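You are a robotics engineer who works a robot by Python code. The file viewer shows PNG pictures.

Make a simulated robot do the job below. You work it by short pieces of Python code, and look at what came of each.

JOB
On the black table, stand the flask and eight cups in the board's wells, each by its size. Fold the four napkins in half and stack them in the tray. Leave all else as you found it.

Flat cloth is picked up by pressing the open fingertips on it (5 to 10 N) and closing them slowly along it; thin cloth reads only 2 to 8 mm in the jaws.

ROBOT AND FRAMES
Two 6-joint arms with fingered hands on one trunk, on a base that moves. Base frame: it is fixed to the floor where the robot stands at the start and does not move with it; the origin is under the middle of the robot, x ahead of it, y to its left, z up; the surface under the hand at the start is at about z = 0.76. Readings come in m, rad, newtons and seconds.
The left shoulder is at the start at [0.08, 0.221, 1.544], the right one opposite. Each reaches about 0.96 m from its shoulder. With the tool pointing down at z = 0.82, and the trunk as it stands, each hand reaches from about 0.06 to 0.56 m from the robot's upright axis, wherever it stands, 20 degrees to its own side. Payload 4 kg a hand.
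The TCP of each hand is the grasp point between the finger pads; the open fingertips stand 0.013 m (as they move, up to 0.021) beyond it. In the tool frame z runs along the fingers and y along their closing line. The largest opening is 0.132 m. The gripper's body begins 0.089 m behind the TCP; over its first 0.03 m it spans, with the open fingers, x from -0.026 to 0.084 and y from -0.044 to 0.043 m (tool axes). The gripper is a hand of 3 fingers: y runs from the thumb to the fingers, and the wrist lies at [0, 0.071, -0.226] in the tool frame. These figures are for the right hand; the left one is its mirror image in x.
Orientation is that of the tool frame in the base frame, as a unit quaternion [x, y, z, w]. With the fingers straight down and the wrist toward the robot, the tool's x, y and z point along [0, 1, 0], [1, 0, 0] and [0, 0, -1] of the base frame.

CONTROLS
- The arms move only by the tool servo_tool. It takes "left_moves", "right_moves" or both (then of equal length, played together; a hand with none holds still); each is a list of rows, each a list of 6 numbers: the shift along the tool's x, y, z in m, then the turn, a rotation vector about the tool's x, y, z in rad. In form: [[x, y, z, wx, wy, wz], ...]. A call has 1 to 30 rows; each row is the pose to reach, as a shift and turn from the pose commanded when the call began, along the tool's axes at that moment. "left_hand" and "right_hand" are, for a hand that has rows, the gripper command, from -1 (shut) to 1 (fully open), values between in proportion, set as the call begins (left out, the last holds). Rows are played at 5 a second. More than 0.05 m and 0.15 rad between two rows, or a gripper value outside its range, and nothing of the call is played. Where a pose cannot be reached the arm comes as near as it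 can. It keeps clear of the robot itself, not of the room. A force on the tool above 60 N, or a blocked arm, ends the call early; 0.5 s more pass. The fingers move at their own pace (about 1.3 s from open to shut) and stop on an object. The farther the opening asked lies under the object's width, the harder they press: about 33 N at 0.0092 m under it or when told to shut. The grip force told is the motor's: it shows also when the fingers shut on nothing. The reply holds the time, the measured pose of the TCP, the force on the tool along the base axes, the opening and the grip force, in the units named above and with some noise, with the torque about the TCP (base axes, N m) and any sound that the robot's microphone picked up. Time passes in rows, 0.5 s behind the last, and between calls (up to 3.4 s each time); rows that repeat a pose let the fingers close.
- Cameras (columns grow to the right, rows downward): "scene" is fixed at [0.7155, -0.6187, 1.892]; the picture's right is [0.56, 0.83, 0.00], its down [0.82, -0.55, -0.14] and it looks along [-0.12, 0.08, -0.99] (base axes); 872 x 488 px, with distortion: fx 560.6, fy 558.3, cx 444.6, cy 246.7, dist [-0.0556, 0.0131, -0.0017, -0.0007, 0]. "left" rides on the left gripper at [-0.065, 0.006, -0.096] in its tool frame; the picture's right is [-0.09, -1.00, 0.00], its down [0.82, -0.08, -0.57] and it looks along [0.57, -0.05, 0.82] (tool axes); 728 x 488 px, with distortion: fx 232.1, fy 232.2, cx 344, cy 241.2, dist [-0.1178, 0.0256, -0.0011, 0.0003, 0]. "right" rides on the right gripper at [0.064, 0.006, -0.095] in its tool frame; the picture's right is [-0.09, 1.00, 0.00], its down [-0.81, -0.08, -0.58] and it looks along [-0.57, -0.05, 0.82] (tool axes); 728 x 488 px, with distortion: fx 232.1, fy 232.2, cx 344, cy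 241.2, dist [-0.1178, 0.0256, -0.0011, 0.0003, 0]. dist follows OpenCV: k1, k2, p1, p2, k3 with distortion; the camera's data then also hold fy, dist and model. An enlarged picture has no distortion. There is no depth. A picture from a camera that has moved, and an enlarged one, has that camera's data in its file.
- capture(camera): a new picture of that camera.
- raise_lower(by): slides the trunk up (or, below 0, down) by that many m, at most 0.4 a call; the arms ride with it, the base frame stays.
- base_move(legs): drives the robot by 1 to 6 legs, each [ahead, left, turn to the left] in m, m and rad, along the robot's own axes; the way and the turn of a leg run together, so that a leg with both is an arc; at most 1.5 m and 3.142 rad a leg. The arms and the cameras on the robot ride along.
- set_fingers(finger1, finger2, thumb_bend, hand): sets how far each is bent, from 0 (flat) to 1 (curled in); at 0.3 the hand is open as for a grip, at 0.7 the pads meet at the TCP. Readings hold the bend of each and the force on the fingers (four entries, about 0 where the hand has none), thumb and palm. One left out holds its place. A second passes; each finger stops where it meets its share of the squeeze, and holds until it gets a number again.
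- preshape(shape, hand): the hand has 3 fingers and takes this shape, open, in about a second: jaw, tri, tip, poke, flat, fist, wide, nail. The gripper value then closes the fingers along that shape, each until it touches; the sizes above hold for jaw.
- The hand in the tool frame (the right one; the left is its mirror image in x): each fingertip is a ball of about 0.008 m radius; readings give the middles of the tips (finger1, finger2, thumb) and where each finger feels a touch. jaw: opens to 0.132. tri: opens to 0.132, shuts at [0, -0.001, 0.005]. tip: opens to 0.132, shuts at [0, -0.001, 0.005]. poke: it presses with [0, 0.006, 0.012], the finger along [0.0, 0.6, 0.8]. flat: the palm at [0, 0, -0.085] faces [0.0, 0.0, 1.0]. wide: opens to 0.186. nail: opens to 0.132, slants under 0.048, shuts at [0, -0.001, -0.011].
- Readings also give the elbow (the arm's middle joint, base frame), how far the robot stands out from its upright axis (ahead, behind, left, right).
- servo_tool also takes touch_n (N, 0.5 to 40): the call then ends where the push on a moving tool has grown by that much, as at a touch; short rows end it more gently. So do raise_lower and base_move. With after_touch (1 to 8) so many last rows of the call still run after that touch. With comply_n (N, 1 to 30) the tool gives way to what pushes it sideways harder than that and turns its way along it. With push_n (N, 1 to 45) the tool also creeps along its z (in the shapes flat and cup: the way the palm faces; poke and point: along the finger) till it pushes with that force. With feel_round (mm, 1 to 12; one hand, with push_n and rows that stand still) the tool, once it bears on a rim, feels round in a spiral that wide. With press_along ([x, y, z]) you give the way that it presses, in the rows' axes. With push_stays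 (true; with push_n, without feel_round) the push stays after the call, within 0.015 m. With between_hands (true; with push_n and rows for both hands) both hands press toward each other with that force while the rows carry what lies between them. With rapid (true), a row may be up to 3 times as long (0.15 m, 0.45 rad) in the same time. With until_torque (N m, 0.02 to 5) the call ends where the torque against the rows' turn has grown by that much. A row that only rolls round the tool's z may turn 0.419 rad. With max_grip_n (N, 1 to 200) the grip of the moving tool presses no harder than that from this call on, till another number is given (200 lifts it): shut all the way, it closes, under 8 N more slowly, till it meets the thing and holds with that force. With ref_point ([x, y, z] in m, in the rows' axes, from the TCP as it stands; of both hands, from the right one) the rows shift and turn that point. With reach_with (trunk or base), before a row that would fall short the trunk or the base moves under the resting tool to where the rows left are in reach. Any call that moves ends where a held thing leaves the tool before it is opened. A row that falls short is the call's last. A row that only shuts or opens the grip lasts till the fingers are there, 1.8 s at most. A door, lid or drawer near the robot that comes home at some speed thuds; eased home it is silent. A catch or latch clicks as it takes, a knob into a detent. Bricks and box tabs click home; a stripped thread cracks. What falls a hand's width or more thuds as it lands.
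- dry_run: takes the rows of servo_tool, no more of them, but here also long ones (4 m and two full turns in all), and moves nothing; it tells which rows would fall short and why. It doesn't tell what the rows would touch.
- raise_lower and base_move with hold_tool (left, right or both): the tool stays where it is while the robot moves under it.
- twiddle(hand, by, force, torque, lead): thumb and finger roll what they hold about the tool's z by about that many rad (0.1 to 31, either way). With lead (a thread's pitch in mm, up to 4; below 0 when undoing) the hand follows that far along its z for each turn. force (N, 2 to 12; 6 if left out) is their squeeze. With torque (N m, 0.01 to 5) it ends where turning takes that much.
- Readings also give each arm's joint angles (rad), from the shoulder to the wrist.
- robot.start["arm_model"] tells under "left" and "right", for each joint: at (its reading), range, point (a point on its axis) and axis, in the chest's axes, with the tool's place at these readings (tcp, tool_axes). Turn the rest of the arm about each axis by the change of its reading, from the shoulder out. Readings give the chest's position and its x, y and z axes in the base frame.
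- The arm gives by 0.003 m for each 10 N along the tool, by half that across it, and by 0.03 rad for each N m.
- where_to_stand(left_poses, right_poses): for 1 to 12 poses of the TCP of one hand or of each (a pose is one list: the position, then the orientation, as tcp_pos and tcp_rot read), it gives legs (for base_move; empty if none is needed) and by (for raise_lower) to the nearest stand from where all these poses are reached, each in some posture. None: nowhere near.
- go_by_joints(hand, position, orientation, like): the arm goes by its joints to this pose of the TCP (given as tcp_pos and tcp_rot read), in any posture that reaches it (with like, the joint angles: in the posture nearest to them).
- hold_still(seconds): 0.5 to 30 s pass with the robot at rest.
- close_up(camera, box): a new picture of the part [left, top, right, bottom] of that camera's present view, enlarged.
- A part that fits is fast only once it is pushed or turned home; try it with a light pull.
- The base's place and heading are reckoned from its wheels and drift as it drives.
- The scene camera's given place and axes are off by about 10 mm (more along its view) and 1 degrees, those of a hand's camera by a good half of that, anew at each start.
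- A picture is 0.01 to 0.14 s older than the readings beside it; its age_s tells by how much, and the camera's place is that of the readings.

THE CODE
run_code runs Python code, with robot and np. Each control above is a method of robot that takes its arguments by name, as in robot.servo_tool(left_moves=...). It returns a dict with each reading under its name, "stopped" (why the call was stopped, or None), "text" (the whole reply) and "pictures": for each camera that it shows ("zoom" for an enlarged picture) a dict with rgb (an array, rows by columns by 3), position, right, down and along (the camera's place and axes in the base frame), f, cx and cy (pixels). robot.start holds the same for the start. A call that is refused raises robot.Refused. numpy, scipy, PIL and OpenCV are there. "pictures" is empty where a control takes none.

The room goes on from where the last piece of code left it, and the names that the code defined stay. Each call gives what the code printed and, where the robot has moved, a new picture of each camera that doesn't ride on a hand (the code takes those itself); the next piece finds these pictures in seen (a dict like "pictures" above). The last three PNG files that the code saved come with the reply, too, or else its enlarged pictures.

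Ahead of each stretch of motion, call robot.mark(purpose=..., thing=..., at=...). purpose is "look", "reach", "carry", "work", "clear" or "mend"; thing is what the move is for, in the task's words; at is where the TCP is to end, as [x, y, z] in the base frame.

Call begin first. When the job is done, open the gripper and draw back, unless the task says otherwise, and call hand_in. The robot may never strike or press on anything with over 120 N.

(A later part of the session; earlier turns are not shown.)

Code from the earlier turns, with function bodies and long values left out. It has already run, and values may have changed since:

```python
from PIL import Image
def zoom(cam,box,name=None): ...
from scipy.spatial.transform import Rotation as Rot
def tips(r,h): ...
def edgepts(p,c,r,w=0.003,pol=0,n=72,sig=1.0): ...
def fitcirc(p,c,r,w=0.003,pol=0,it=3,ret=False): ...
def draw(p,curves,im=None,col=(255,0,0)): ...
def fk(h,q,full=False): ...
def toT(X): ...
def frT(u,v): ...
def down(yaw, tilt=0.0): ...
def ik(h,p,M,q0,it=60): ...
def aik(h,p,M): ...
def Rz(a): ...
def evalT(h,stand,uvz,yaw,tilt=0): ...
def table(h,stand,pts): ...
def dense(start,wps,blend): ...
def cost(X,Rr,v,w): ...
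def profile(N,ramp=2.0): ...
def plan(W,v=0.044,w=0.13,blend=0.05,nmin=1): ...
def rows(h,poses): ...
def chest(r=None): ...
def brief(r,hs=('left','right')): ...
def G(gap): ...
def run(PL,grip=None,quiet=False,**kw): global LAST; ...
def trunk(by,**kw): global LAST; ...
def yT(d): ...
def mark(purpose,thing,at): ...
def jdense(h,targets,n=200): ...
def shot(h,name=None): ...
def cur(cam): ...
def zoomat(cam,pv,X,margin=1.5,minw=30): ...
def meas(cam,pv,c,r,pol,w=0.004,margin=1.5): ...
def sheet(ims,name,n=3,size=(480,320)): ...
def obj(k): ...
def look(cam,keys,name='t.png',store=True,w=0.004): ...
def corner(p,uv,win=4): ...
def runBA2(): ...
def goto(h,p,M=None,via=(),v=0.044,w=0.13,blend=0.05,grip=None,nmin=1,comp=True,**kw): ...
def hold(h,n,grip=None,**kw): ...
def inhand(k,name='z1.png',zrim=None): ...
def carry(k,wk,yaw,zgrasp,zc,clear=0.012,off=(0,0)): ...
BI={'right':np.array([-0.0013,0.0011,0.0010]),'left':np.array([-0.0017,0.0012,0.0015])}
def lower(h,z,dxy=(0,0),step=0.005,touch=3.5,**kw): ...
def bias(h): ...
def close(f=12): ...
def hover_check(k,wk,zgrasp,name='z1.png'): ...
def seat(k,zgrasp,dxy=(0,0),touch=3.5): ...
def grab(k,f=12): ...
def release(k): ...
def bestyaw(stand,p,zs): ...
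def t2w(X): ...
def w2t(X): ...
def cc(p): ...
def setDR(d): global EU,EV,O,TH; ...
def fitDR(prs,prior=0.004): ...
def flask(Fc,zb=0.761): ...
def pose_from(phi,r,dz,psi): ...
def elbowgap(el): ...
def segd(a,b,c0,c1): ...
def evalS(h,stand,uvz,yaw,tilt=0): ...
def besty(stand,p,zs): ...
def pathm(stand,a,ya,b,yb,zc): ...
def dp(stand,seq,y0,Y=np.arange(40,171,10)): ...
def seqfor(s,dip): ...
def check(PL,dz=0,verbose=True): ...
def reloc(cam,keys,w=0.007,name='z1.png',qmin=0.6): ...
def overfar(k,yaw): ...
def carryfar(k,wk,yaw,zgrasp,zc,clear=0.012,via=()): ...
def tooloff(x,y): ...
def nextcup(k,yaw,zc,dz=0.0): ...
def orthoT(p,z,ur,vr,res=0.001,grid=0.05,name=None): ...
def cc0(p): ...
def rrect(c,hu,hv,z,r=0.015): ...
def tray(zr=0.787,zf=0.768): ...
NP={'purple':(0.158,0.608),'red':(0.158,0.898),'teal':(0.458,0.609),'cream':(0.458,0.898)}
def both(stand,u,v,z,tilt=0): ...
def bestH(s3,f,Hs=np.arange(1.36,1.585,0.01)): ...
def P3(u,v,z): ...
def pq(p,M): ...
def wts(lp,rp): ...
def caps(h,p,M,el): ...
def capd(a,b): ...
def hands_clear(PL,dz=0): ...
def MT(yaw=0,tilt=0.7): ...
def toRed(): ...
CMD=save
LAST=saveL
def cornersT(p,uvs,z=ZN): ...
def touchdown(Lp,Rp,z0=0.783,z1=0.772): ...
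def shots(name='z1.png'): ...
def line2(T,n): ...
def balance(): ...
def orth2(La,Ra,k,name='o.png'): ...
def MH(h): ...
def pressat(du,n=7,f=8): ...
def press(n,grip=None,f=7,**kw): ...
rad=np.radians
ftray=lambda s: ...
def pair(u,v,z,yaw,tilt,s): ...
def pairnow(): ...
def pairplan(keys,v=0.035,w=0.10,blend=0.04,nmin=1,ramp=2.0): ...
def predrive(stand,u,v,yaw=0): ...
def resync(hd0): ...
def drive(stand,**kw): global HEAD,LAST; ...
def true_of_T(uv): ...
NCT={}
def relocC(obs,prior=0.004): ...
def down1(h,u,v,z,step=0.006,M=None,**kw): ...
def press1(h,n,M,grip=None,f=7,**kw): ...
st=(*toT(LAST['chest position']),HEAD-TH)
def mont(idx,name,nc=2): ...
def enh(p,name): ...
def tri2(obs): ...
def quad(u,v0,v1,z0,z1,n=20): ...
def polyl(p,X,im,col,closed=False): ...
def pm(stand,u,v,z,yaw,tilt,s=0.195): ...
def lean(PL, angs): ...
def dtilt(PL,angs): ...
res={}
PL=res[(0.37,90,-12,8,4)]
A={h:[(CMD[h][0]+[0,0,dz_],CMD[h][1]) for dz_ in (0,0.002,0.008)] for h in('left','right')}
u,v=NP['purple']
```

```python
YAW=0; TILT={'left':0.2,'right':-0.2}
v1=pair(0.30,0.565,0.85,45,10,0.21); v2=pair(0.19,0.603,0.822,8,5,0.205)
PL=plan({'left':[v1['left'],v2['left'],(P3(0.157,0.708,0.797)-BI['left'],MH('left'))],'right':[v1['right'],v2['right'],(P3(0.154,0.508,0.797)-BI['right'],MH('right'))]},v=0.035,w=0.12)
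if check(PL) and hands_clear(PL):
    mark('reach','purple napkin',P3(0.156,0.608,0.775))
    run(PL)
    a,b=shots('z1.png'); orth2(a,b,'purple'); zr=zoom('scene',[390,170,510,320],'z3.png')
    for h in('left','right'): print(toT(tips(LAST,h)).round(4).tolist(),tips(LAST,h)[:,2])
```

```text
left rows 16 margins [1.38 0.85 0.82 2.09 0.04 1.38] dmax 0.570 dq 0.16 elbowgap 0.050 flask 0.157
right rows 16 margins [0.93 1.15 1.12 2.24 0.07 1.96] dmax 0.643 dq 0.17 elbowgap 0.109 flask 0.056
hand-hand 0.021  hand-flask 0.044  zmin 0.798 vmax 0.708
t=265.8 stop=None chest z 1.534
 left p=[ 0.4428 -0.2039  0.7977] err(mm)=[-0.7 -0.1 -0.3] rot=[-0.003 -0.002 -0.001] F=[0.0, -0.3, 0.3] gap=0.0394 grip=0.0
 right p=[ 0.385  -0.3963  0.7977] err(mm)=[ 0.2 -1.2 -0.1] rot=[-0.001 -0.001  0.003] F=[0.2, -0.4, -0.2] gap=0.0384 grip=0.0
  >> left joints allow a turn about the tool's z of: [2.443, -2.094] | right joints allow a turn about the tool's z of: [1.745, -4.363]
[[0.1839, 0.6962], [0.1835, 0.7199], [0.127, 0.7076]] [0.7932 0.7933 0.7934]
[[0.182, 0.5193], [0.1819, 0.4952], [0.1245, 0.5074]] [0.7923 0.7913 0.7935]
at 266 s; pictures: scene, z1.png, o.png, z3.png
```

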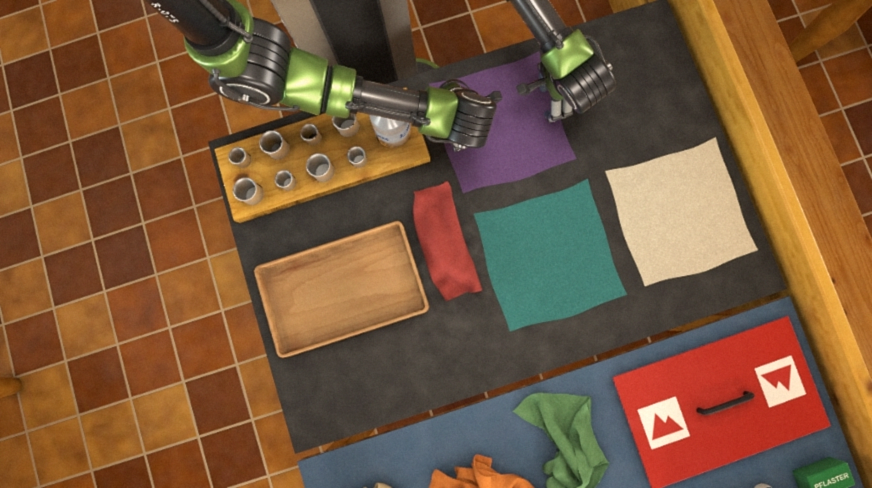

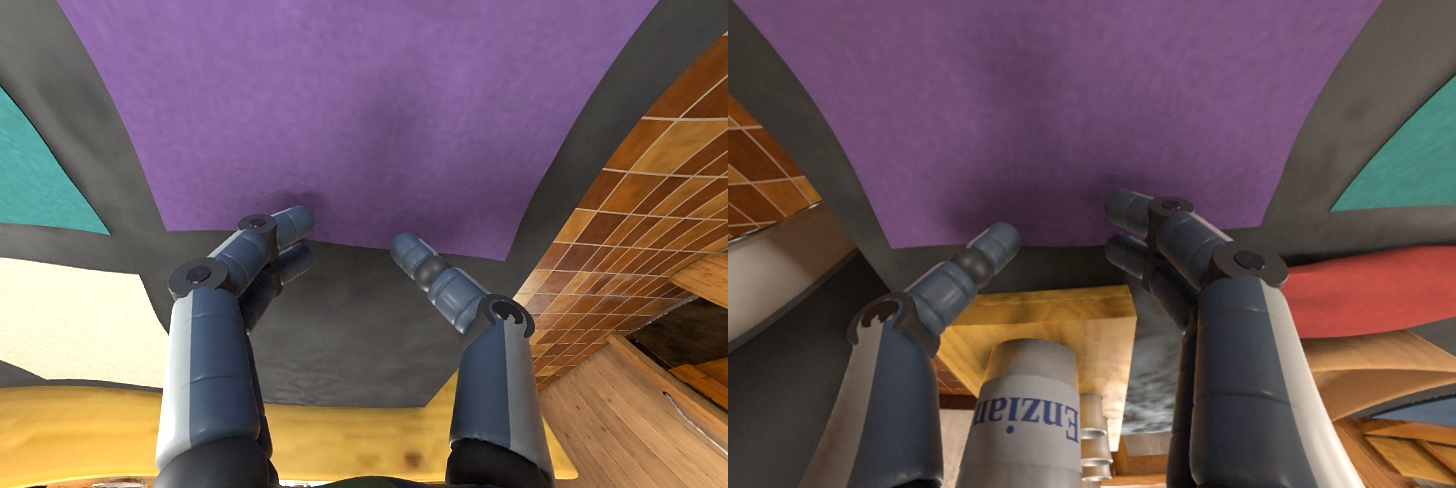

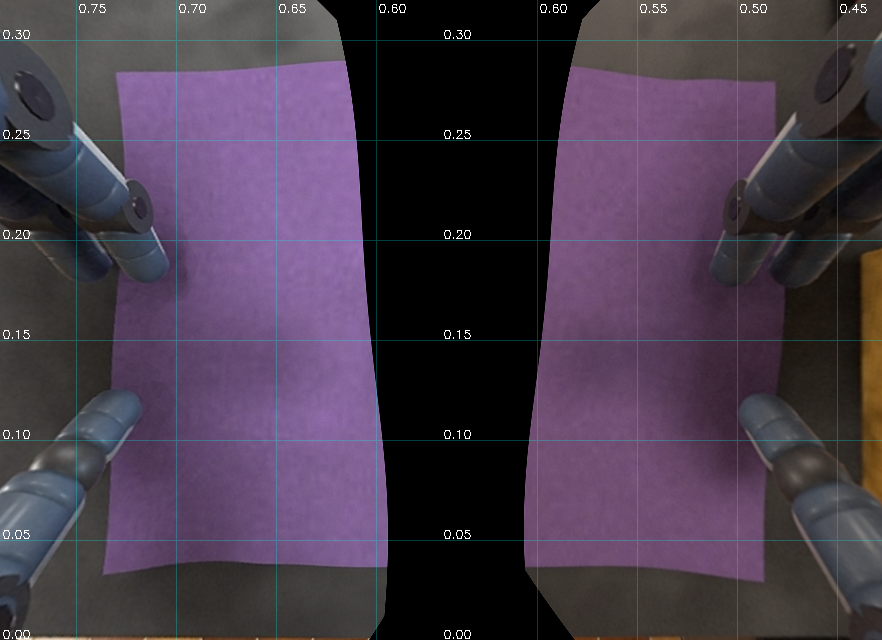

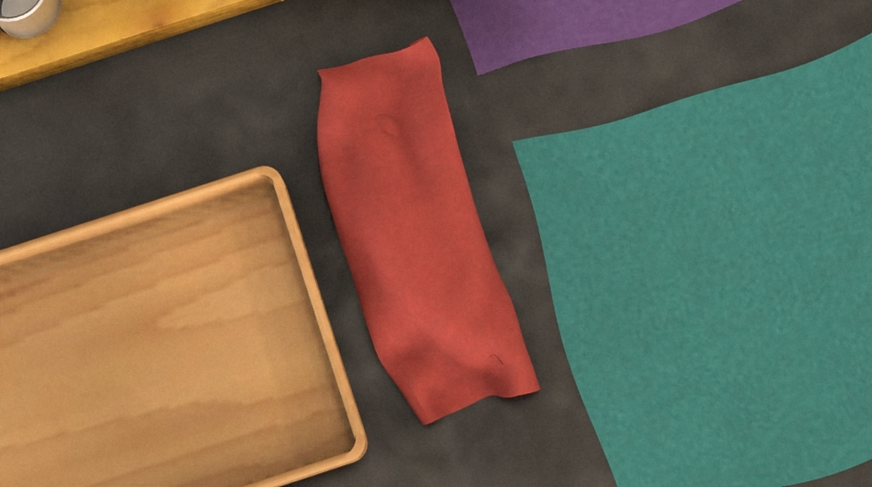

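```python
cl=cornersT(a,[(166,231),(506,261)]); cr=cornersT(b,[(163,248),(533,226)]); print(cl,cr,cl.mean(0),cr.mean(0))
T0={h:(np.array(LAST[h+'_wrist_force']),np.array(LAST[h+'_torque'])) for h in('left','right')}
def mid_off(h):
    T=toT(tips(LAST,h)); return (T[:2,0].mean()+T[2,0])/2-toT(CMD[h][0]+BI[h])[0]
print(mid_off('left'),mid_off('right'))
A=line2({'left':P3(cl.mean(0)[0]-mid_off('left'),0.7075,0.7765),'right':P3(cr.mean(0)[0]-mid_off('right'),0.502,0.7765)},3)
if check(A) and hands_clear(A):
    run(A); press(3,f=6.5); balance()
    for h in('left','right'): print(toT(tips(LAST,h)).round(4).tolist())
    a,b=shots('z1.png')
```

```text
[[0.2838 0.7303]
 [0.0328 0.7367]] [[0.0293 0.4867]
 [0.2791 0.4812]] [0.1583 0.7335] [0.1542 0.484 ]
-0.0016626293426340866 -0.0007748236142323672
left rows 3 margins [1.71 0.9  1.07 2.63 0.1  2.65] dmax 0.590 dq 0.03 elbowgap 0.061 flask 0.220
right rows 3 margins [0.94 1.16 1.16 2.24 0.41 1.97] dmax 0.636 dq 0.03 elbowgap 0.110 flask 0.045
hand-hand 0.030  hand-flask 0.038  zmin 0.777 vmax 0.708
t=266.8 stop=None chest z 1.534
 left p=[ 0.4459 -0.205   0.7775] err(mm)=[-0.3  0.1  0. ] rot=[-0.003 -0.002  0.002] F=[-0.1, -0.3, 0.3] gap=0.0394 grip=0.1
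 right p=[ 0.3842 -0.4024  0.777 ] err(mm)=[ 0.1 -1.2 -0.3] rot=[ 0.002 -0.001  0.003] F=[-0.3, 0.2, -0.1] gap=0.0384 grip=0.1
  >> left joints allow a turn about the tool's z of: [2.443, -2.269] | right joints allow a turn about the tool's z of: [1.745, -4.363]
t=267.7 stop=None chest z 1.534
 left p=[ 0.4458 -0.2054  0.7749] err(mm)=[0. 0. 0.] rot=[ 0.    -0.002  0.002] F=[0.3, 1.0, 9.0] gap=0.0400 grip=0.0
 right p=[ 0.3845 -0.4027  0.7749] err(mm)=[0. 0. 0.] rot=[ 0.    -0.005  0.002] F=[0.7, -2.3, 8.8] gap=0.0391 grip=0.2
  >> left joints allow a turn about the tool's z of: [2.443, -2.443] | right joints allow a turn about the tool's z of: [1.571, -4.363]
left [[-0.0118, 0.0281, 0.0047], [0.0119, 0.0277, 0.0045], [-0.0005, -0.0288, 0.0041]] [0.1, 0.1, 0.0, 0.1, 0.0, 0.1]
right [[0.0118, 0.0275, 0.0048], [-0.0118, 0.028, 0.0055], [0.0003, -0.0294, 0.0043]] [0.0, 0.0, 0.1, 0.1, 0.1, 0.0]
left Fz 8.7  centre of push x -0.0053 y -0.0074  tilt 0.32 roll 0.05 z 0.7749
right Fz 9.0  centre of push x 0.0000 y 0.0223  tilt 0.07 roll 0.09 z 0.7749
[[0.1872, 0.6957], [0.1868, 0.7194], [0.1303, 0.7069]]
[[0.1827, 0.5127], [0.1832, 0.4891], [0.1258, 0.5011]]
at 268 s; pictures: scene, z1.png
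```

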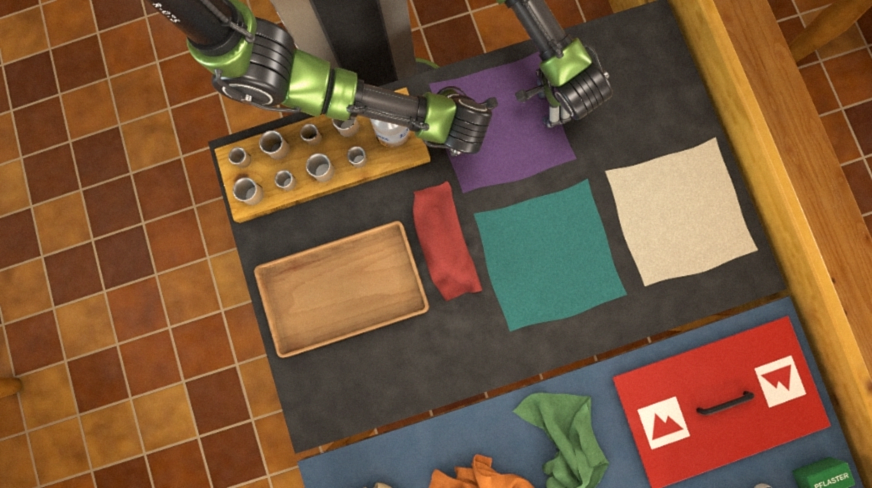

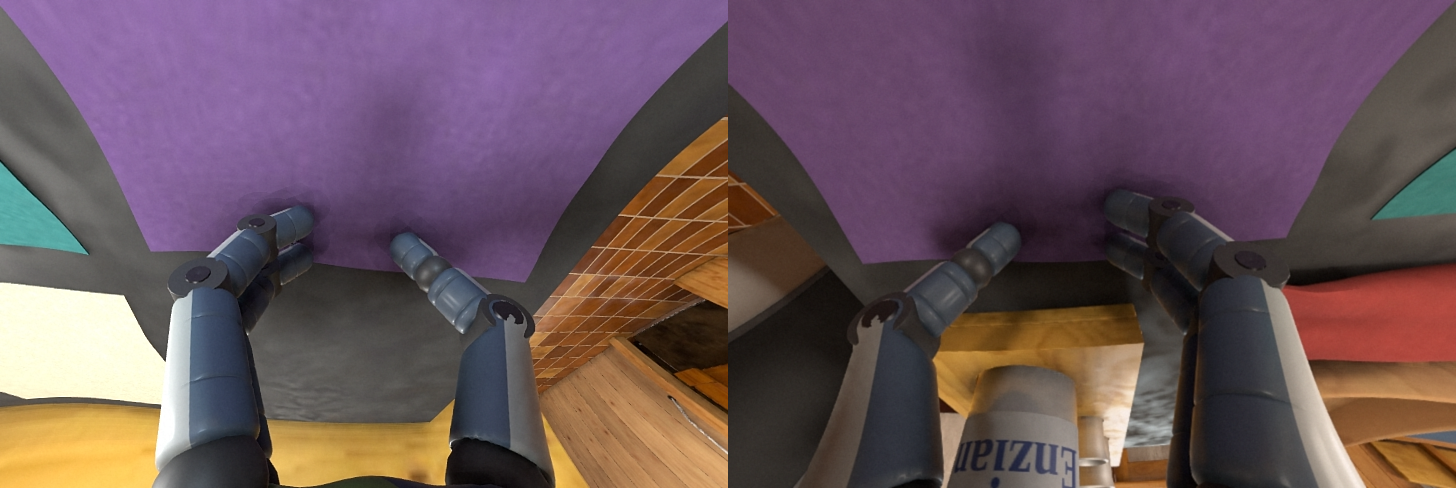

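```python
TILT={'left':0.1,'right':0.15}
r=press(16,grip=-1,f=6,max_grip_n=7.5); balance()
a,b=shots('z1.png')
def pz(name='z2.png'):
    l=zoom('left',[230,130,460,290]); r_=zoom('right',[230,130,460,290]); Image.fromarray(np.hstack([l['rgb'],r_['rgb']])).save(name)
pz()
```

```text
t=271.5 stop=None chest z 1.534
 left p=[ 0.447  -0.206   0.7733] err(mm)=[0. 0. 0.] rot=[-0.001 -0.007  0.002] F=[1.8, -1.1, 4.8] gap=0.0102 grip=7.8
 right p=[ 0.3849 -0.4023  0.7747] err(mm)=[0. 0. 0.] rot=[ 0.    -0.     0.002] F=[0.5, -2.4, 6.4] gap=0.0054 grip=8.2
  >> left joints allow a turn about the tool's z of: [2.443, -2.443] | right joints allow a turn about the tool's z of: [1.571, -4.363]
left [[-0.0117, 0.0092, 0.0038], [0.012, 0.013, 0.004], [-0.0001, -0.0062, 0.0009]] [0.1, 0.0, 0.0, 0.0, 0.0, 0.0]
right [[0.0118, 0.0192, 0.0042], [-0.0118, 0.0126, 0.0048], [-0.0001, -0.0027, 0.0031]] [0.0, 0.1, 0.1, 0.1, 0.1, 0.0]
left Fz 4.5  centre of push x 0.0067 y 0.0227  tilt 0.48 roll 0.07 z 0.7733
right Fz 6.6  centre of push x 0.0039 y 0.0156  tilt 0.16 roll 0.02 z 0.7747
at 272 s; pictures: scene, z1.png, z2.png
```

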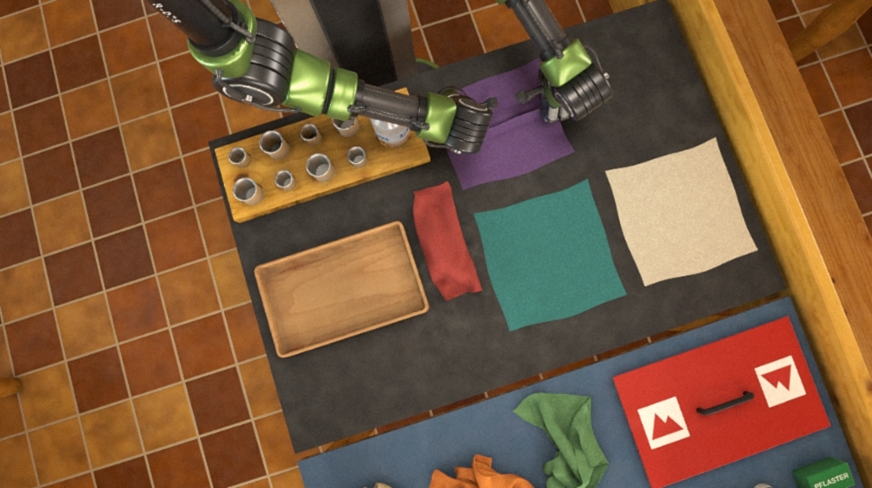

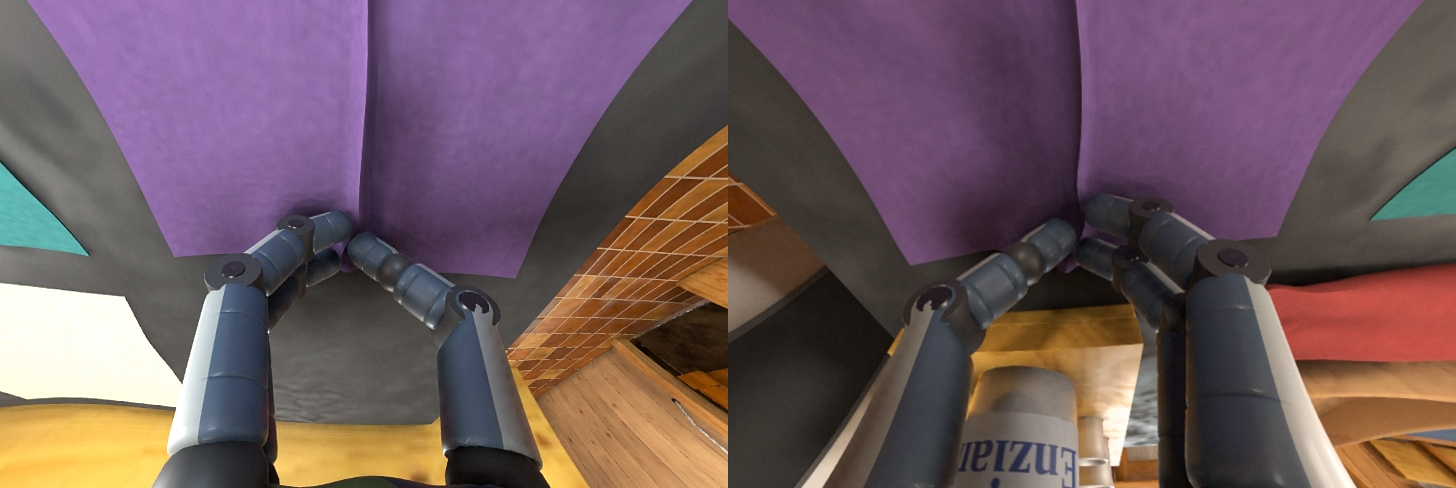

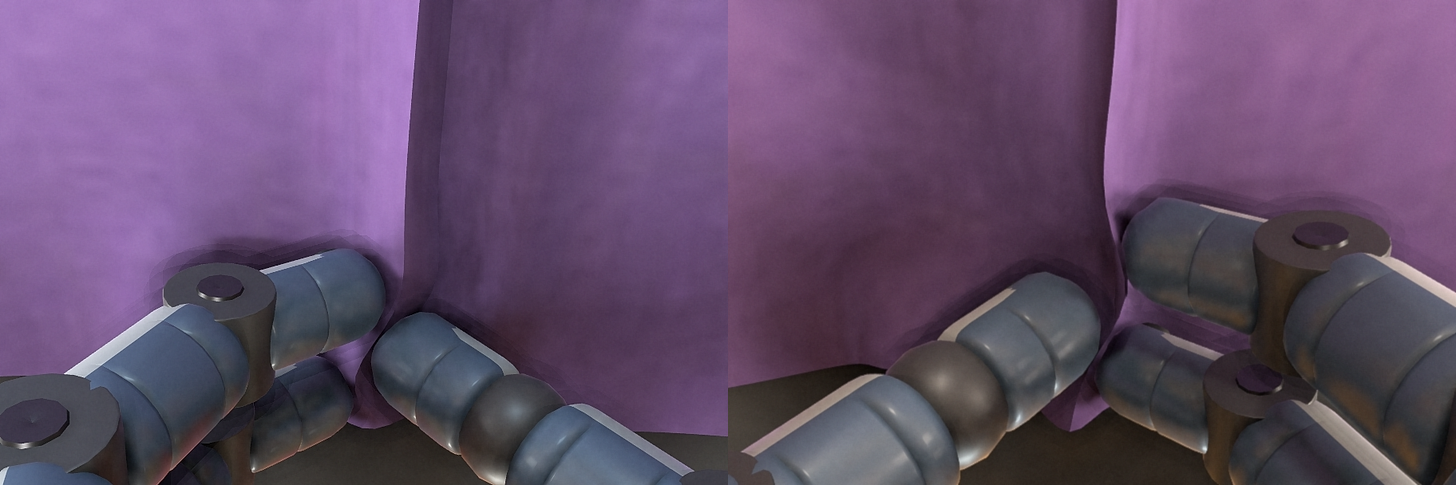

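```python
q=pairnow(); print(q)
PL=pairplan([(q[0]+0.004,q[1],0.805,q[3],3,q[5]-0.003)],v=0.010,w=0.05)
if check(PL):
    mark('work','purple napkin',P3(q[0],q[1],0.805))
    run(PL); a,b=shots('z1.png'); pz(); print(LAST['left_fingertips'],LAST['right_fingertips'])
def feas(H,u,v,z,yaw=0,s=0.203,stand=None):
    stand=st if stand is None else stand
    m=[(min(pm((*stand,H),u,v,z,yaw,t,s)),t) for t in range(0,56,2)]; ok=[t for mm,t in m if mm>0.035]
    return max(m),(ok[0],ok[-1]) if ok else None
for (u,v,z) in [(0.17,0.605,0.84),(0.19,0.605,0.87),(0.22,0.605,0.885),(0.25,0.60,0.895),(0.28,0.59,0.905),(0.33,0.54,0.925),(0.38,0.43,0.935),(0.43,0.30,0.94),(0.46,0.1875,0.935),(0.455,0.1875,0.885),(0.41,0.1875,0.83),(0.36,0.1875,0.795)]:
    print(u,v,z,feas(1.534,u,v,z))
```

```text
[ 0.1575  0.6048  0.7713 -1.3935  0.1     0.2056]
left rows 5 margins [1.72 0.86 0.98 2.62 0.1  2.62] dmax 0.591 dq 0.05 elbowgap 0.052 flask 0.219
right rows 5 margins [0.92 1.12 1.16 2.24 0.41 1.91] dmax 0.636 dq 0.05 elbowgap 0.107 flask 0.043
t=273.1 stop=None chest z 1.534
 left p=[ 0.4487 -0.2075  0.806 ] err(mm)=[-0.9  0.1  0. ] rot=[-0.002 -0.    -0.001] F=[-0.8, -0.6, -0.3] gap=0.0064 grip=6.9
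 right p=[ 0.3885 -0.402   0.8048] err(mm)=[ 0.1 -1.2 -1. ] rot=[0.    0.004 0.001] F=[0.2, 0.0, -0.7] gap=0.0044 grip=7.8
  >> left joints allow a turn about the tool's z of: [2.269, -2.094] | right joints allow a turn about the tool's z of: [1.571, -4.363]
[[-0.0124, 0.0077, 0.0029], [0.0119, 0.0089, 0.0033], [-0.0002, -0.005, 0.001]] [[0.0118, 0.0192, 0.0042], [-0.0117, 0.0111, 0.0047], [0.0003, -0.0015, 0.0017]]
0.17 0.605 0.84 ((0.16, 12), (6, 16))
0.19 0.605 0.87 ((0.14, 16), (12, 20))
0.22 0.605 0.885 ((0.19, 22), (16, 26))
0.25 0.6 0.895 ((0.23, 28), (18, 34))
0.28 0.59 0.905 ((0.3, 32), (20, 44))
0.33 0.54 0.925 ((0.46, 46), (24, 54))
0.38 0.43 0.935 ((0.52, 48), (26, 54))
0.43 0.3 0.94 ((0.35, 42), (28, 54))
0.46 0.1875 0.935 ((0.48, 46), (26, 54))
0.455 0.1875 0.885 ((0.53, 46), (16, 54))
0.41 0.1875 0.83 ((0.39, 42), (16, 54))
0.36 0.1875 0.795 ((0.32, 34), (14, 46))
at 273 s; pictures: scene, z1.png, z2.png
```

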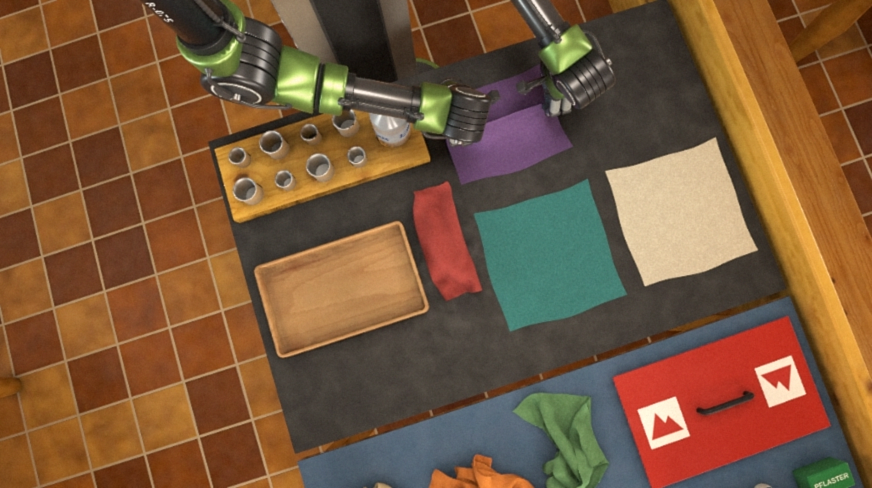

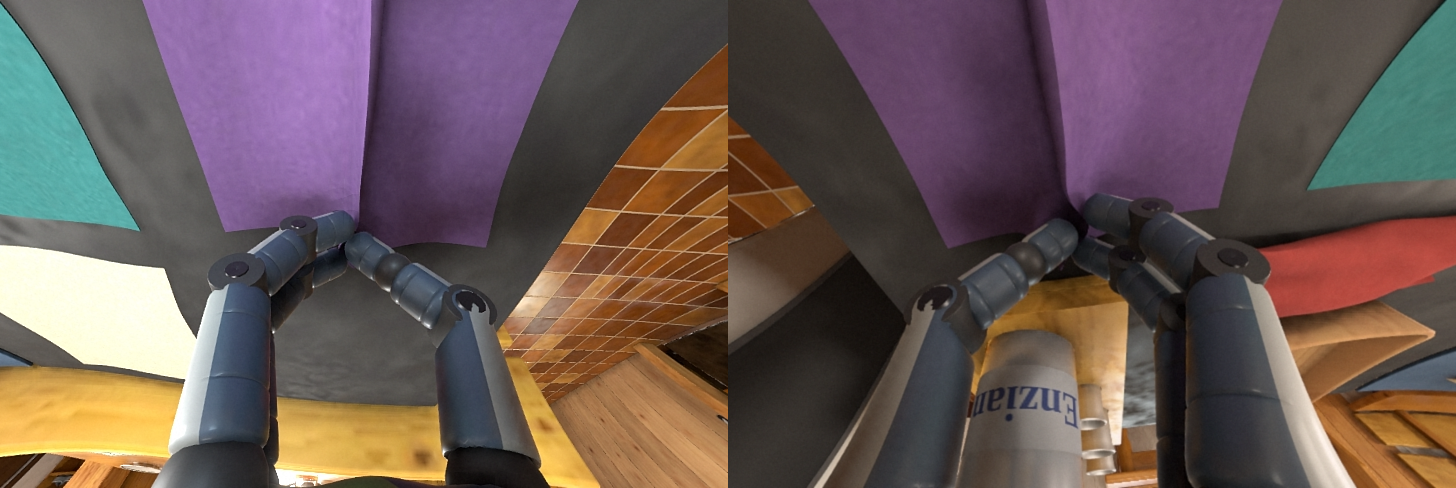

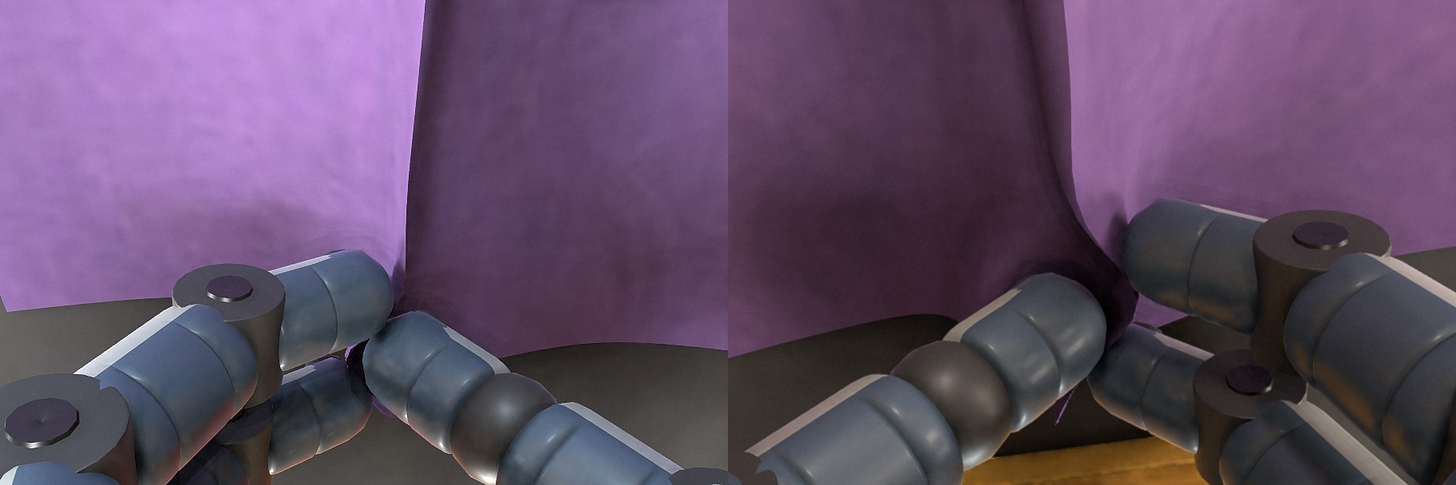

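```python
s_=q[5]-0.004
PL=pairplan([(0.172,0.605,0.845,-1.4,10,s_),(0.21,0.603,0.888,-1,19,s_),(0.29,0.575,0.917,0,25,s_),(0.385,0.43,0.935,0,29,s_),(0.462,0.1875,0.93,0,29,s_)],v=0.024,w=0.08,blend=0.05)
print(len(PL['left']))
if check(PL) and hands_clear(PL):
    mark('carry','purple napkin',P3(0.462,0.1875,0.93))
    run(PL); a,b=shots('z1.png'); zoom('scene',[240,210,460,370],'z3.png'); print(LAST['left_fingertips'],LAST['right_fingertips'])
```

```text
28
left rows 28 margins [1.01 0.77 0.63 2.63 0.09 2.34] dmax 0.656 dq 0.10 elbowgap 0.025 flask 0.179
right rows 28 margins [0.88 0.92 0.63 2.29 0.12 1.78] dmax 0.599 dq 0.09 elbowgap 0.070 flask 0.062
hand-hand 0.030  hand-flask 0.039  zmin 0.814 vmax 0.706
t=280.0 stop=None chest z 1.534
 left p=[ 0.618  -0.6929  0.9312] err(mm)=[-1.4 -1.   0.2] rot=[ 0.001 -0.001  0.001] F=[-0.5, -1.2, 0.0] gap=0.0064 grip=7.6
 right p=[ 0.5631 -0.8883  0.9303] err(mm)=[-0.1 -2.7 -0.5] rot=[ 0.002 -0.003  0.   ] F=[-0.3, 0.4, 0.8] gap=0.0044 grip=7.8
  >> left joints allow a turn about the tool's z of: [3.84, -2.094] | right joints allow a turn about the tool's z of: [3.316, -2.443]
[[-0.0118, 0.0084, 0.0036], [0.0119, 0.0089, 0.0033], [-0.0002, -0.005, 0.001]] [[0.0118, 0.0192, 0.0042], [-0.0117, 0.0111, 0.0047], [0.0002, -0.001, 0.0025]]
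at 280 s; pictures: scene, z1.png, z3.png
```

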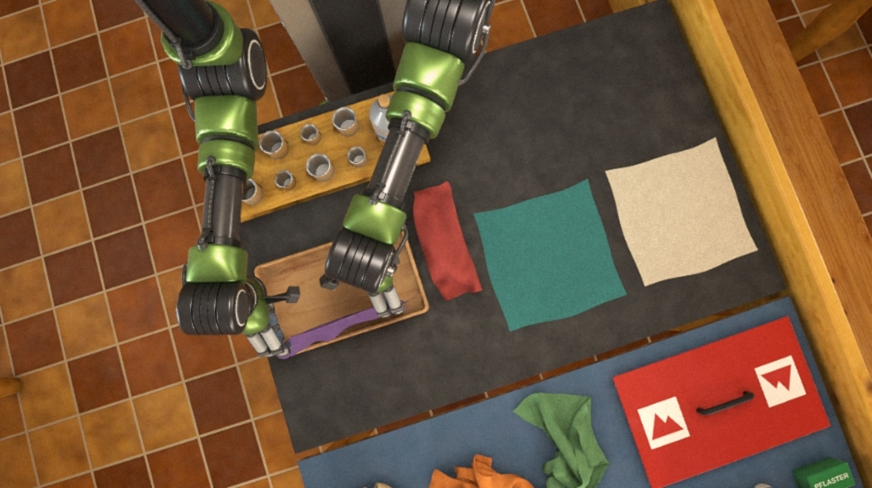

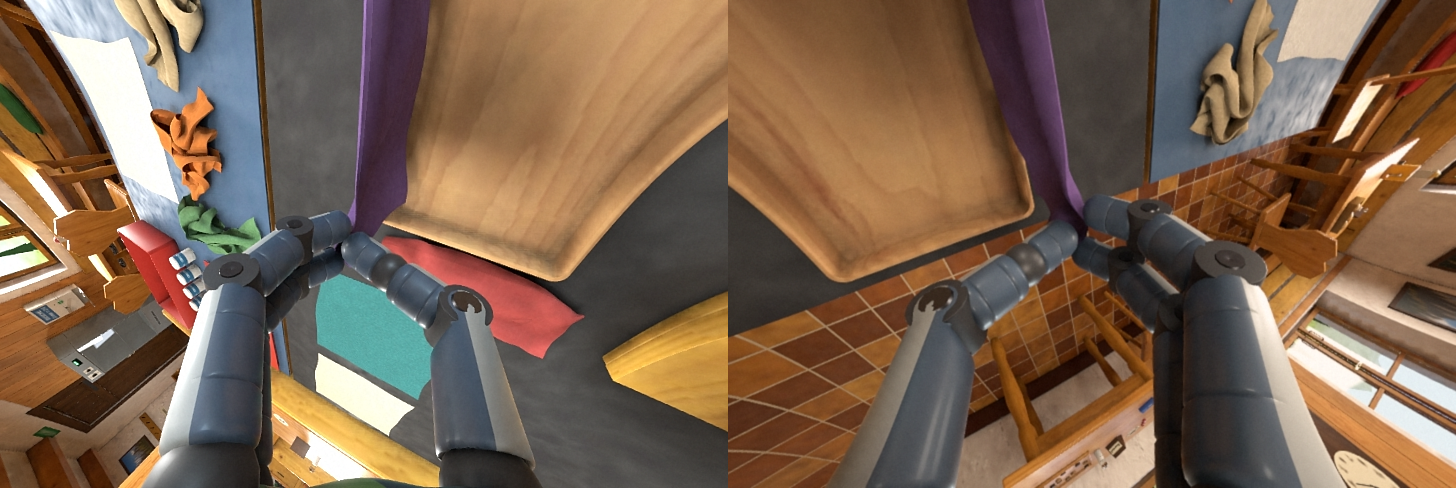

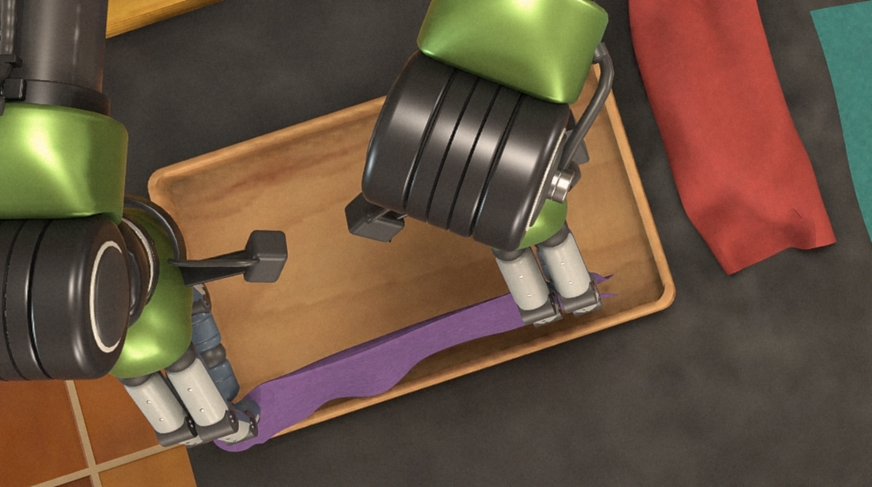

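```python
PL=pairplan([(0.457,0.1875,0.893,0,25,s_),(0.437,0.1875,0.858,0,21,s_),(0.398,0.1875,0.82,0,18,s_),(0.36,0.1875,0.798,0,15,s_)],v=0.016,w=0.06,blend=0.03)
if check(PL) and hands_clear(PL):
    mark('carry','purple napkin',P3(0.36,0.1875,0.798))
    run(PL); a,b=shots('z1.png'); zoom('scene',[240,210,460,370],'z3.png')
```

```text
left rows 13 margins [0.96 1.61 0.55 2.58 0.33 2.34] dmax 0.709 dq 0.08 elbowgap 0.196 flask 0.150
right rows 13 margins [1.35 1.02 0.81 2.73 0.13 2.69] dmax 0.587 dq 0.05 elbowgap 0.095 flask 0.198
hand-hand 0.030  hand-flask 0.142  zmin 0.799 vmax 0.289
t=284.0 stop=None chest z 1.534
 left p=[ 0.5205 -0.6634  0.7988] err(mm)=[-0.9  0.1 -0.2] rot=[ 0.002 -0.001 -0.003] F=[0.2, -1.3, 0.1] gap=0.0063 grip=7.7
 right p=[ 0.4649 -0.8589  0.7979] err(mm)=[-0.3 -1.8 -0.9] rot=[-0.001 -0.002  0.002] F=[-0.2, 0.1, 0.4] gap=0.0044 grip=7.4
  >> left joints allow a turn about the tool's z of: [0.524, -1.92] | right joints allow a turn about the tool's z of: [3.316, -2.443]
at 284 s; pictures: scene, z1.png, z3.png
```

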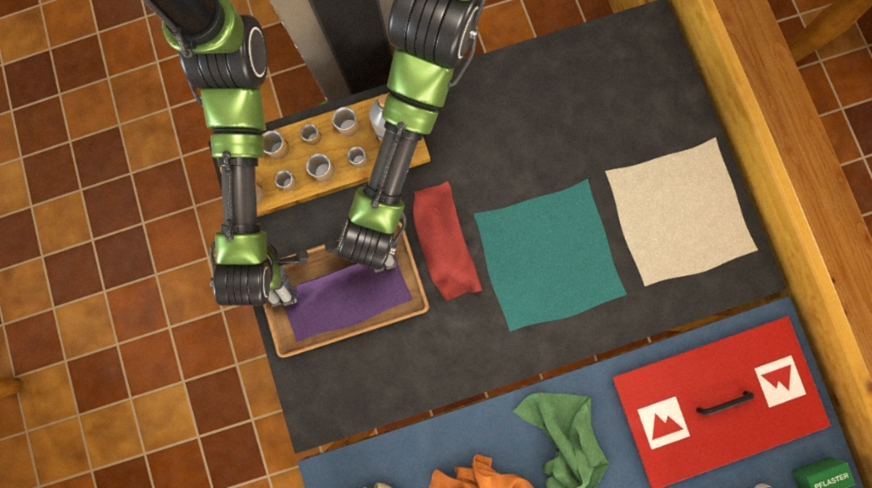

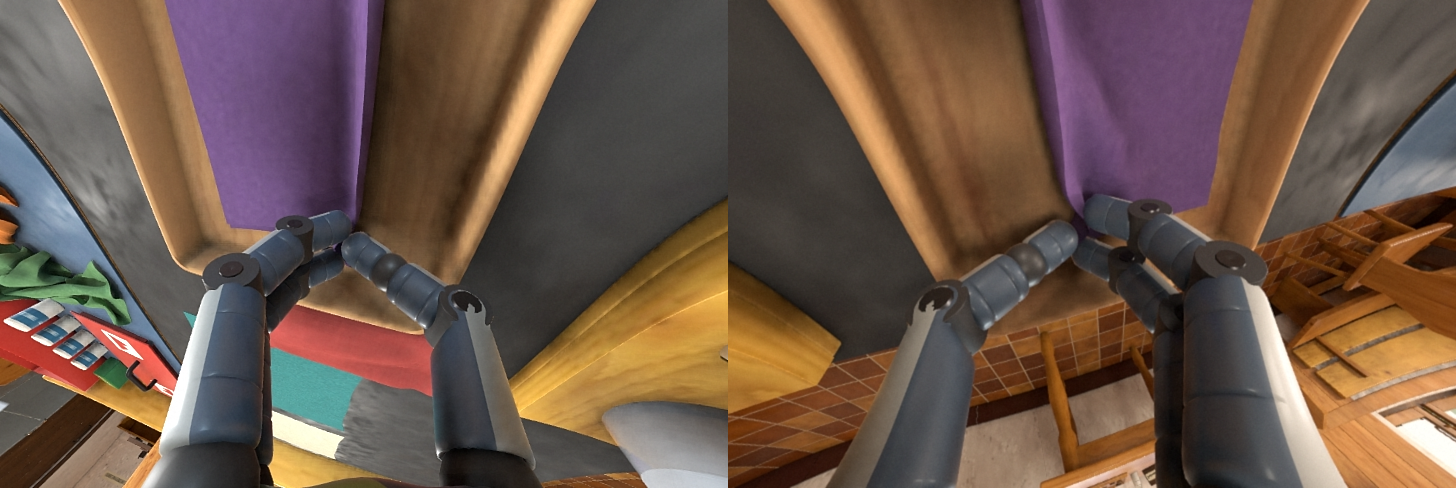

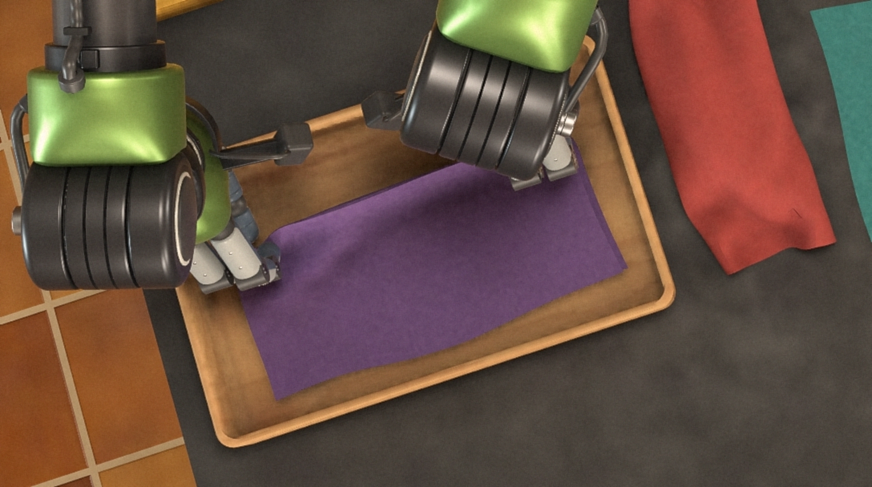

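```python
mark('clear','purple napkin',P3(0.37,0.1875,0.85))
q=pairnow()
A={h:[] for h in CMD}
for dz_,du,t in [(0,0,15),(0.001,0.001,15),(0.006,0.002,15.5),(0.018,0.004,17),(0.034,0.008,19),(0.048,0.012,21)]:
    pp=pair(q[0]+du,q[1],q[2]+dz_,0,t,q[5])
    for h in A: A[h].append(pp[h])
if check(A):
    run(A,grip={'left':G(0.024),'right':G(0.024)}); a,b=shots('z1.png'); zoom('scene',[240,210,460,370],'z3.png')
print(NCT['teal'])
for H in (1.40,1.41,1.42,1.43,1.44,1.45,1.46):
    print(H,[ (z,t,pm((*st,H),0.458,0.607,z,0,t,0.205)) for z,t in [(0.772,0),(0.785,0),(0.797,0),(0.797,5),(0.81,8),(0.84,15)]])
```

```text
left rows 6 margins [0.94 1.52 0.54 2.58 0.41 2.3 ] dmax 0.709 dq 0.12 elbowgap 0.166 flask 0.143
right rows 6 margins [1.34 0.95 0.91 2.73 0.23 2.66] dmax 0.588 dq 0.07 elbowgap 0.070 flask 0.198
t=286.4 stop=None chest z 1.534
 left p=[ 0.5316 -0.6669  0.8477] err(mm)=[-1.3 -0.1  0.7] rot=[ 0.001  0.001 -0.004] F=[-0.5, -0.7, -1.0] gap=0.0257 grip=0.1
 right p=[ 0.4769 -0.8623  0.8464] err(mm)=[ 0.1 -1.8 -0.4] rot=[ 0.003 -0.002  0.002] F=[-0.5, -1.1, -0.2] gap=0.0231 grip=0.0
  >> left joints allow a turn about the tool's z of: [3.84, -2.094] | right joints allow a turn about the tool's z of: [2.618, -1.571]
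[[0.3291 0.4869]
 [0.3308 0.7368]
 [0.5831 0.7306]
 [0.5793 0.4812]]
1.4 [(0.772, 0, (-0.09, 0.05)), (0.785, 0, (-0.13, 0.01)), (0.797, 0, (-0.18, -0.03)), (0.797, 5, (-0.15, -0.01)), (0.81, 8, (-0.16, -0.03)), (0.84, 15, (-0.17, -0.05))]
1.41 [(0.772, 0, (-0.05, 0.09)), (0.785, 0, (-0.1, 0.04)), (0.797, 0, (-0.14, -0.0)), (0.797, 5, (-0.11, 0.02)), (0.81, 8, (-0.13, 0.0)), (0.84, 15, (-0.15, -0.02))]
1.42 [(0.772, 0, (-0.01, 0.13)), (0.785, 0, (-0.06, 0.08)), (0.797, 0, (-0.11, 0.03)), (0.797, 5, (-0.08, 0.05)), (0.81, 8, (-0.1, 0.03)), (0.84, 15, (-0.12, 0.0))]
1.43 [(0.772, 0, (0.04, 0.14)), (0.785, 0, (-0.02, 0.12)), (0.797, 0, (-0.07, 0.07)), (0.797, 5, (-0.05, 0.09)), (0.81, 8, (-0.07, 0.06)), (0.84, 15, (-0.09, 0.03))]
1.44 [(0.772, 0, (0.09, 0.09)), (0.785, 0, (0.02, 0.16)), (0.797, 0, (-0.03, 0.11)), (0.797, 5, (-0.01, 0.12)), (0.81, 8, (-0.04, 0.09)), (0.84, 15, (-0.06, 0.06))]
1.45 [(0.772, 0, (0.09, 0.04)), (0.785, 0, (0.07, 0.11)), (0.797, 0, (0.01, 0.15)), (0.797, 5, (0.02, 0.16)), (0.81, 8, (-0.0, 0.13)), (0.84, 15, (-0.03, 0.09))]
1.46 [(0.772, 0, (0.03, -1.0)), (0.785, 0, (0.1, 0.06)), (0.797, 0, (0.06, 0.12)), (0.797, 5, (0.06, 0.2)), (0.81, 8, (0.03, 0.16)), (0.84, 15, (0.0, 0.12))]
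at 286 s; pictures: scene, z1.png, z3.png
```

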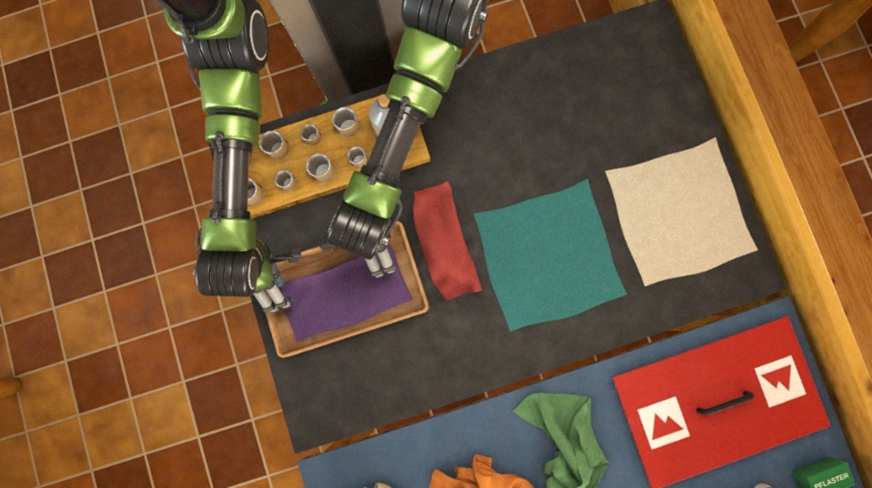

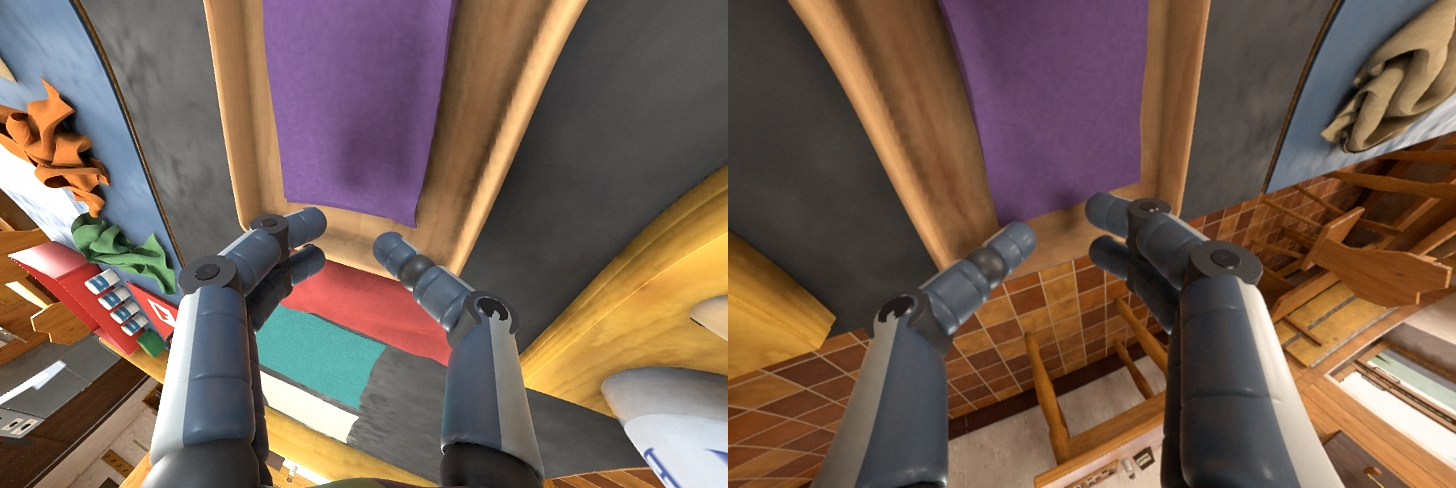

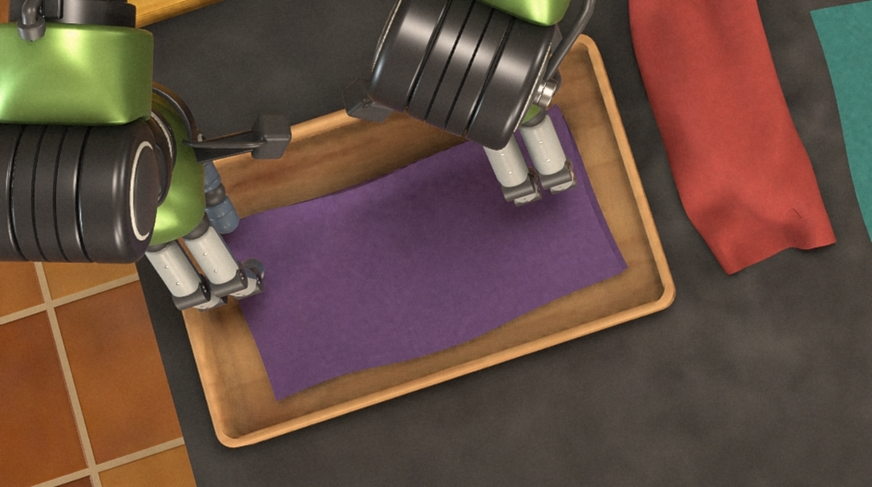

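```python
TILT={'left':0.1,'right':0.0}
HT=1.445; dz=HT-LAST['chest position'][2]
v1=pair(0.41,0.36,0.868,0,18,0.204)
PL=plan({'left':[v1['left'],(P3(0.4585,0.708,0.783-dz)-BI['left'],MH('left'))],'right':[v1['right'],(P3(0.455,0.502,0.783-dz)-BI['right'],MH('right'))]},v=0.04,w=0.12,blend=0.08)
if check(PL) and hands_clear(PL):
    mark('reach','teal napkin',P3(0.457,0.605,0.775))
    run(PL,grip={'left':G(0.042),'right':G(0.042)})
    a,b=shots('z1.png'); orth2(a,b,'teal'); zp=zoom('scene',[240,210,460,370],'z3.png')
```

```text
left rows 13 margins [0.97 1.35 0.67 2.65 0.01 2.32] dmax 0.700 dq 0.14 elbowgap 0.163 flask 0.144
right rows 13 margins [1.38 0.95 0.63 2.47 0.04 2.4 ] dmax 0.703 dq 0.20 elbowgap 0.070 flask 0.178
hand-hand 0.030  hand-flask 0.145  zmin 0.848 vmax 0.708
t=290.4 stop=None chest z 1.534
 left p=[ 0.7327 -0.2891  0.8735] err(mm)=[-0.3 -1.3  0.5] rot=[ 0.    -0.001 -0.006] F=[-0.2, -0.1, 0.1] gap=0.0431 grip=0.0
 right p=[ 0.6729 -0.4862  0.8725] err(mm)=[ 0.7 -1.4 -0.3] rot=[-0.004 -0.005 -0.004] F=[0.2, -0.2, -0.3] gap=0.0408 grip=0.1
  >> left joints allow a turn about the tool's z of: [2.793, -3.142] | right joints allow a turn about the tool's z of: [2.269, -3.665]
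at 290 s; pictures: scene, z1.png, o.png, z3.png
```

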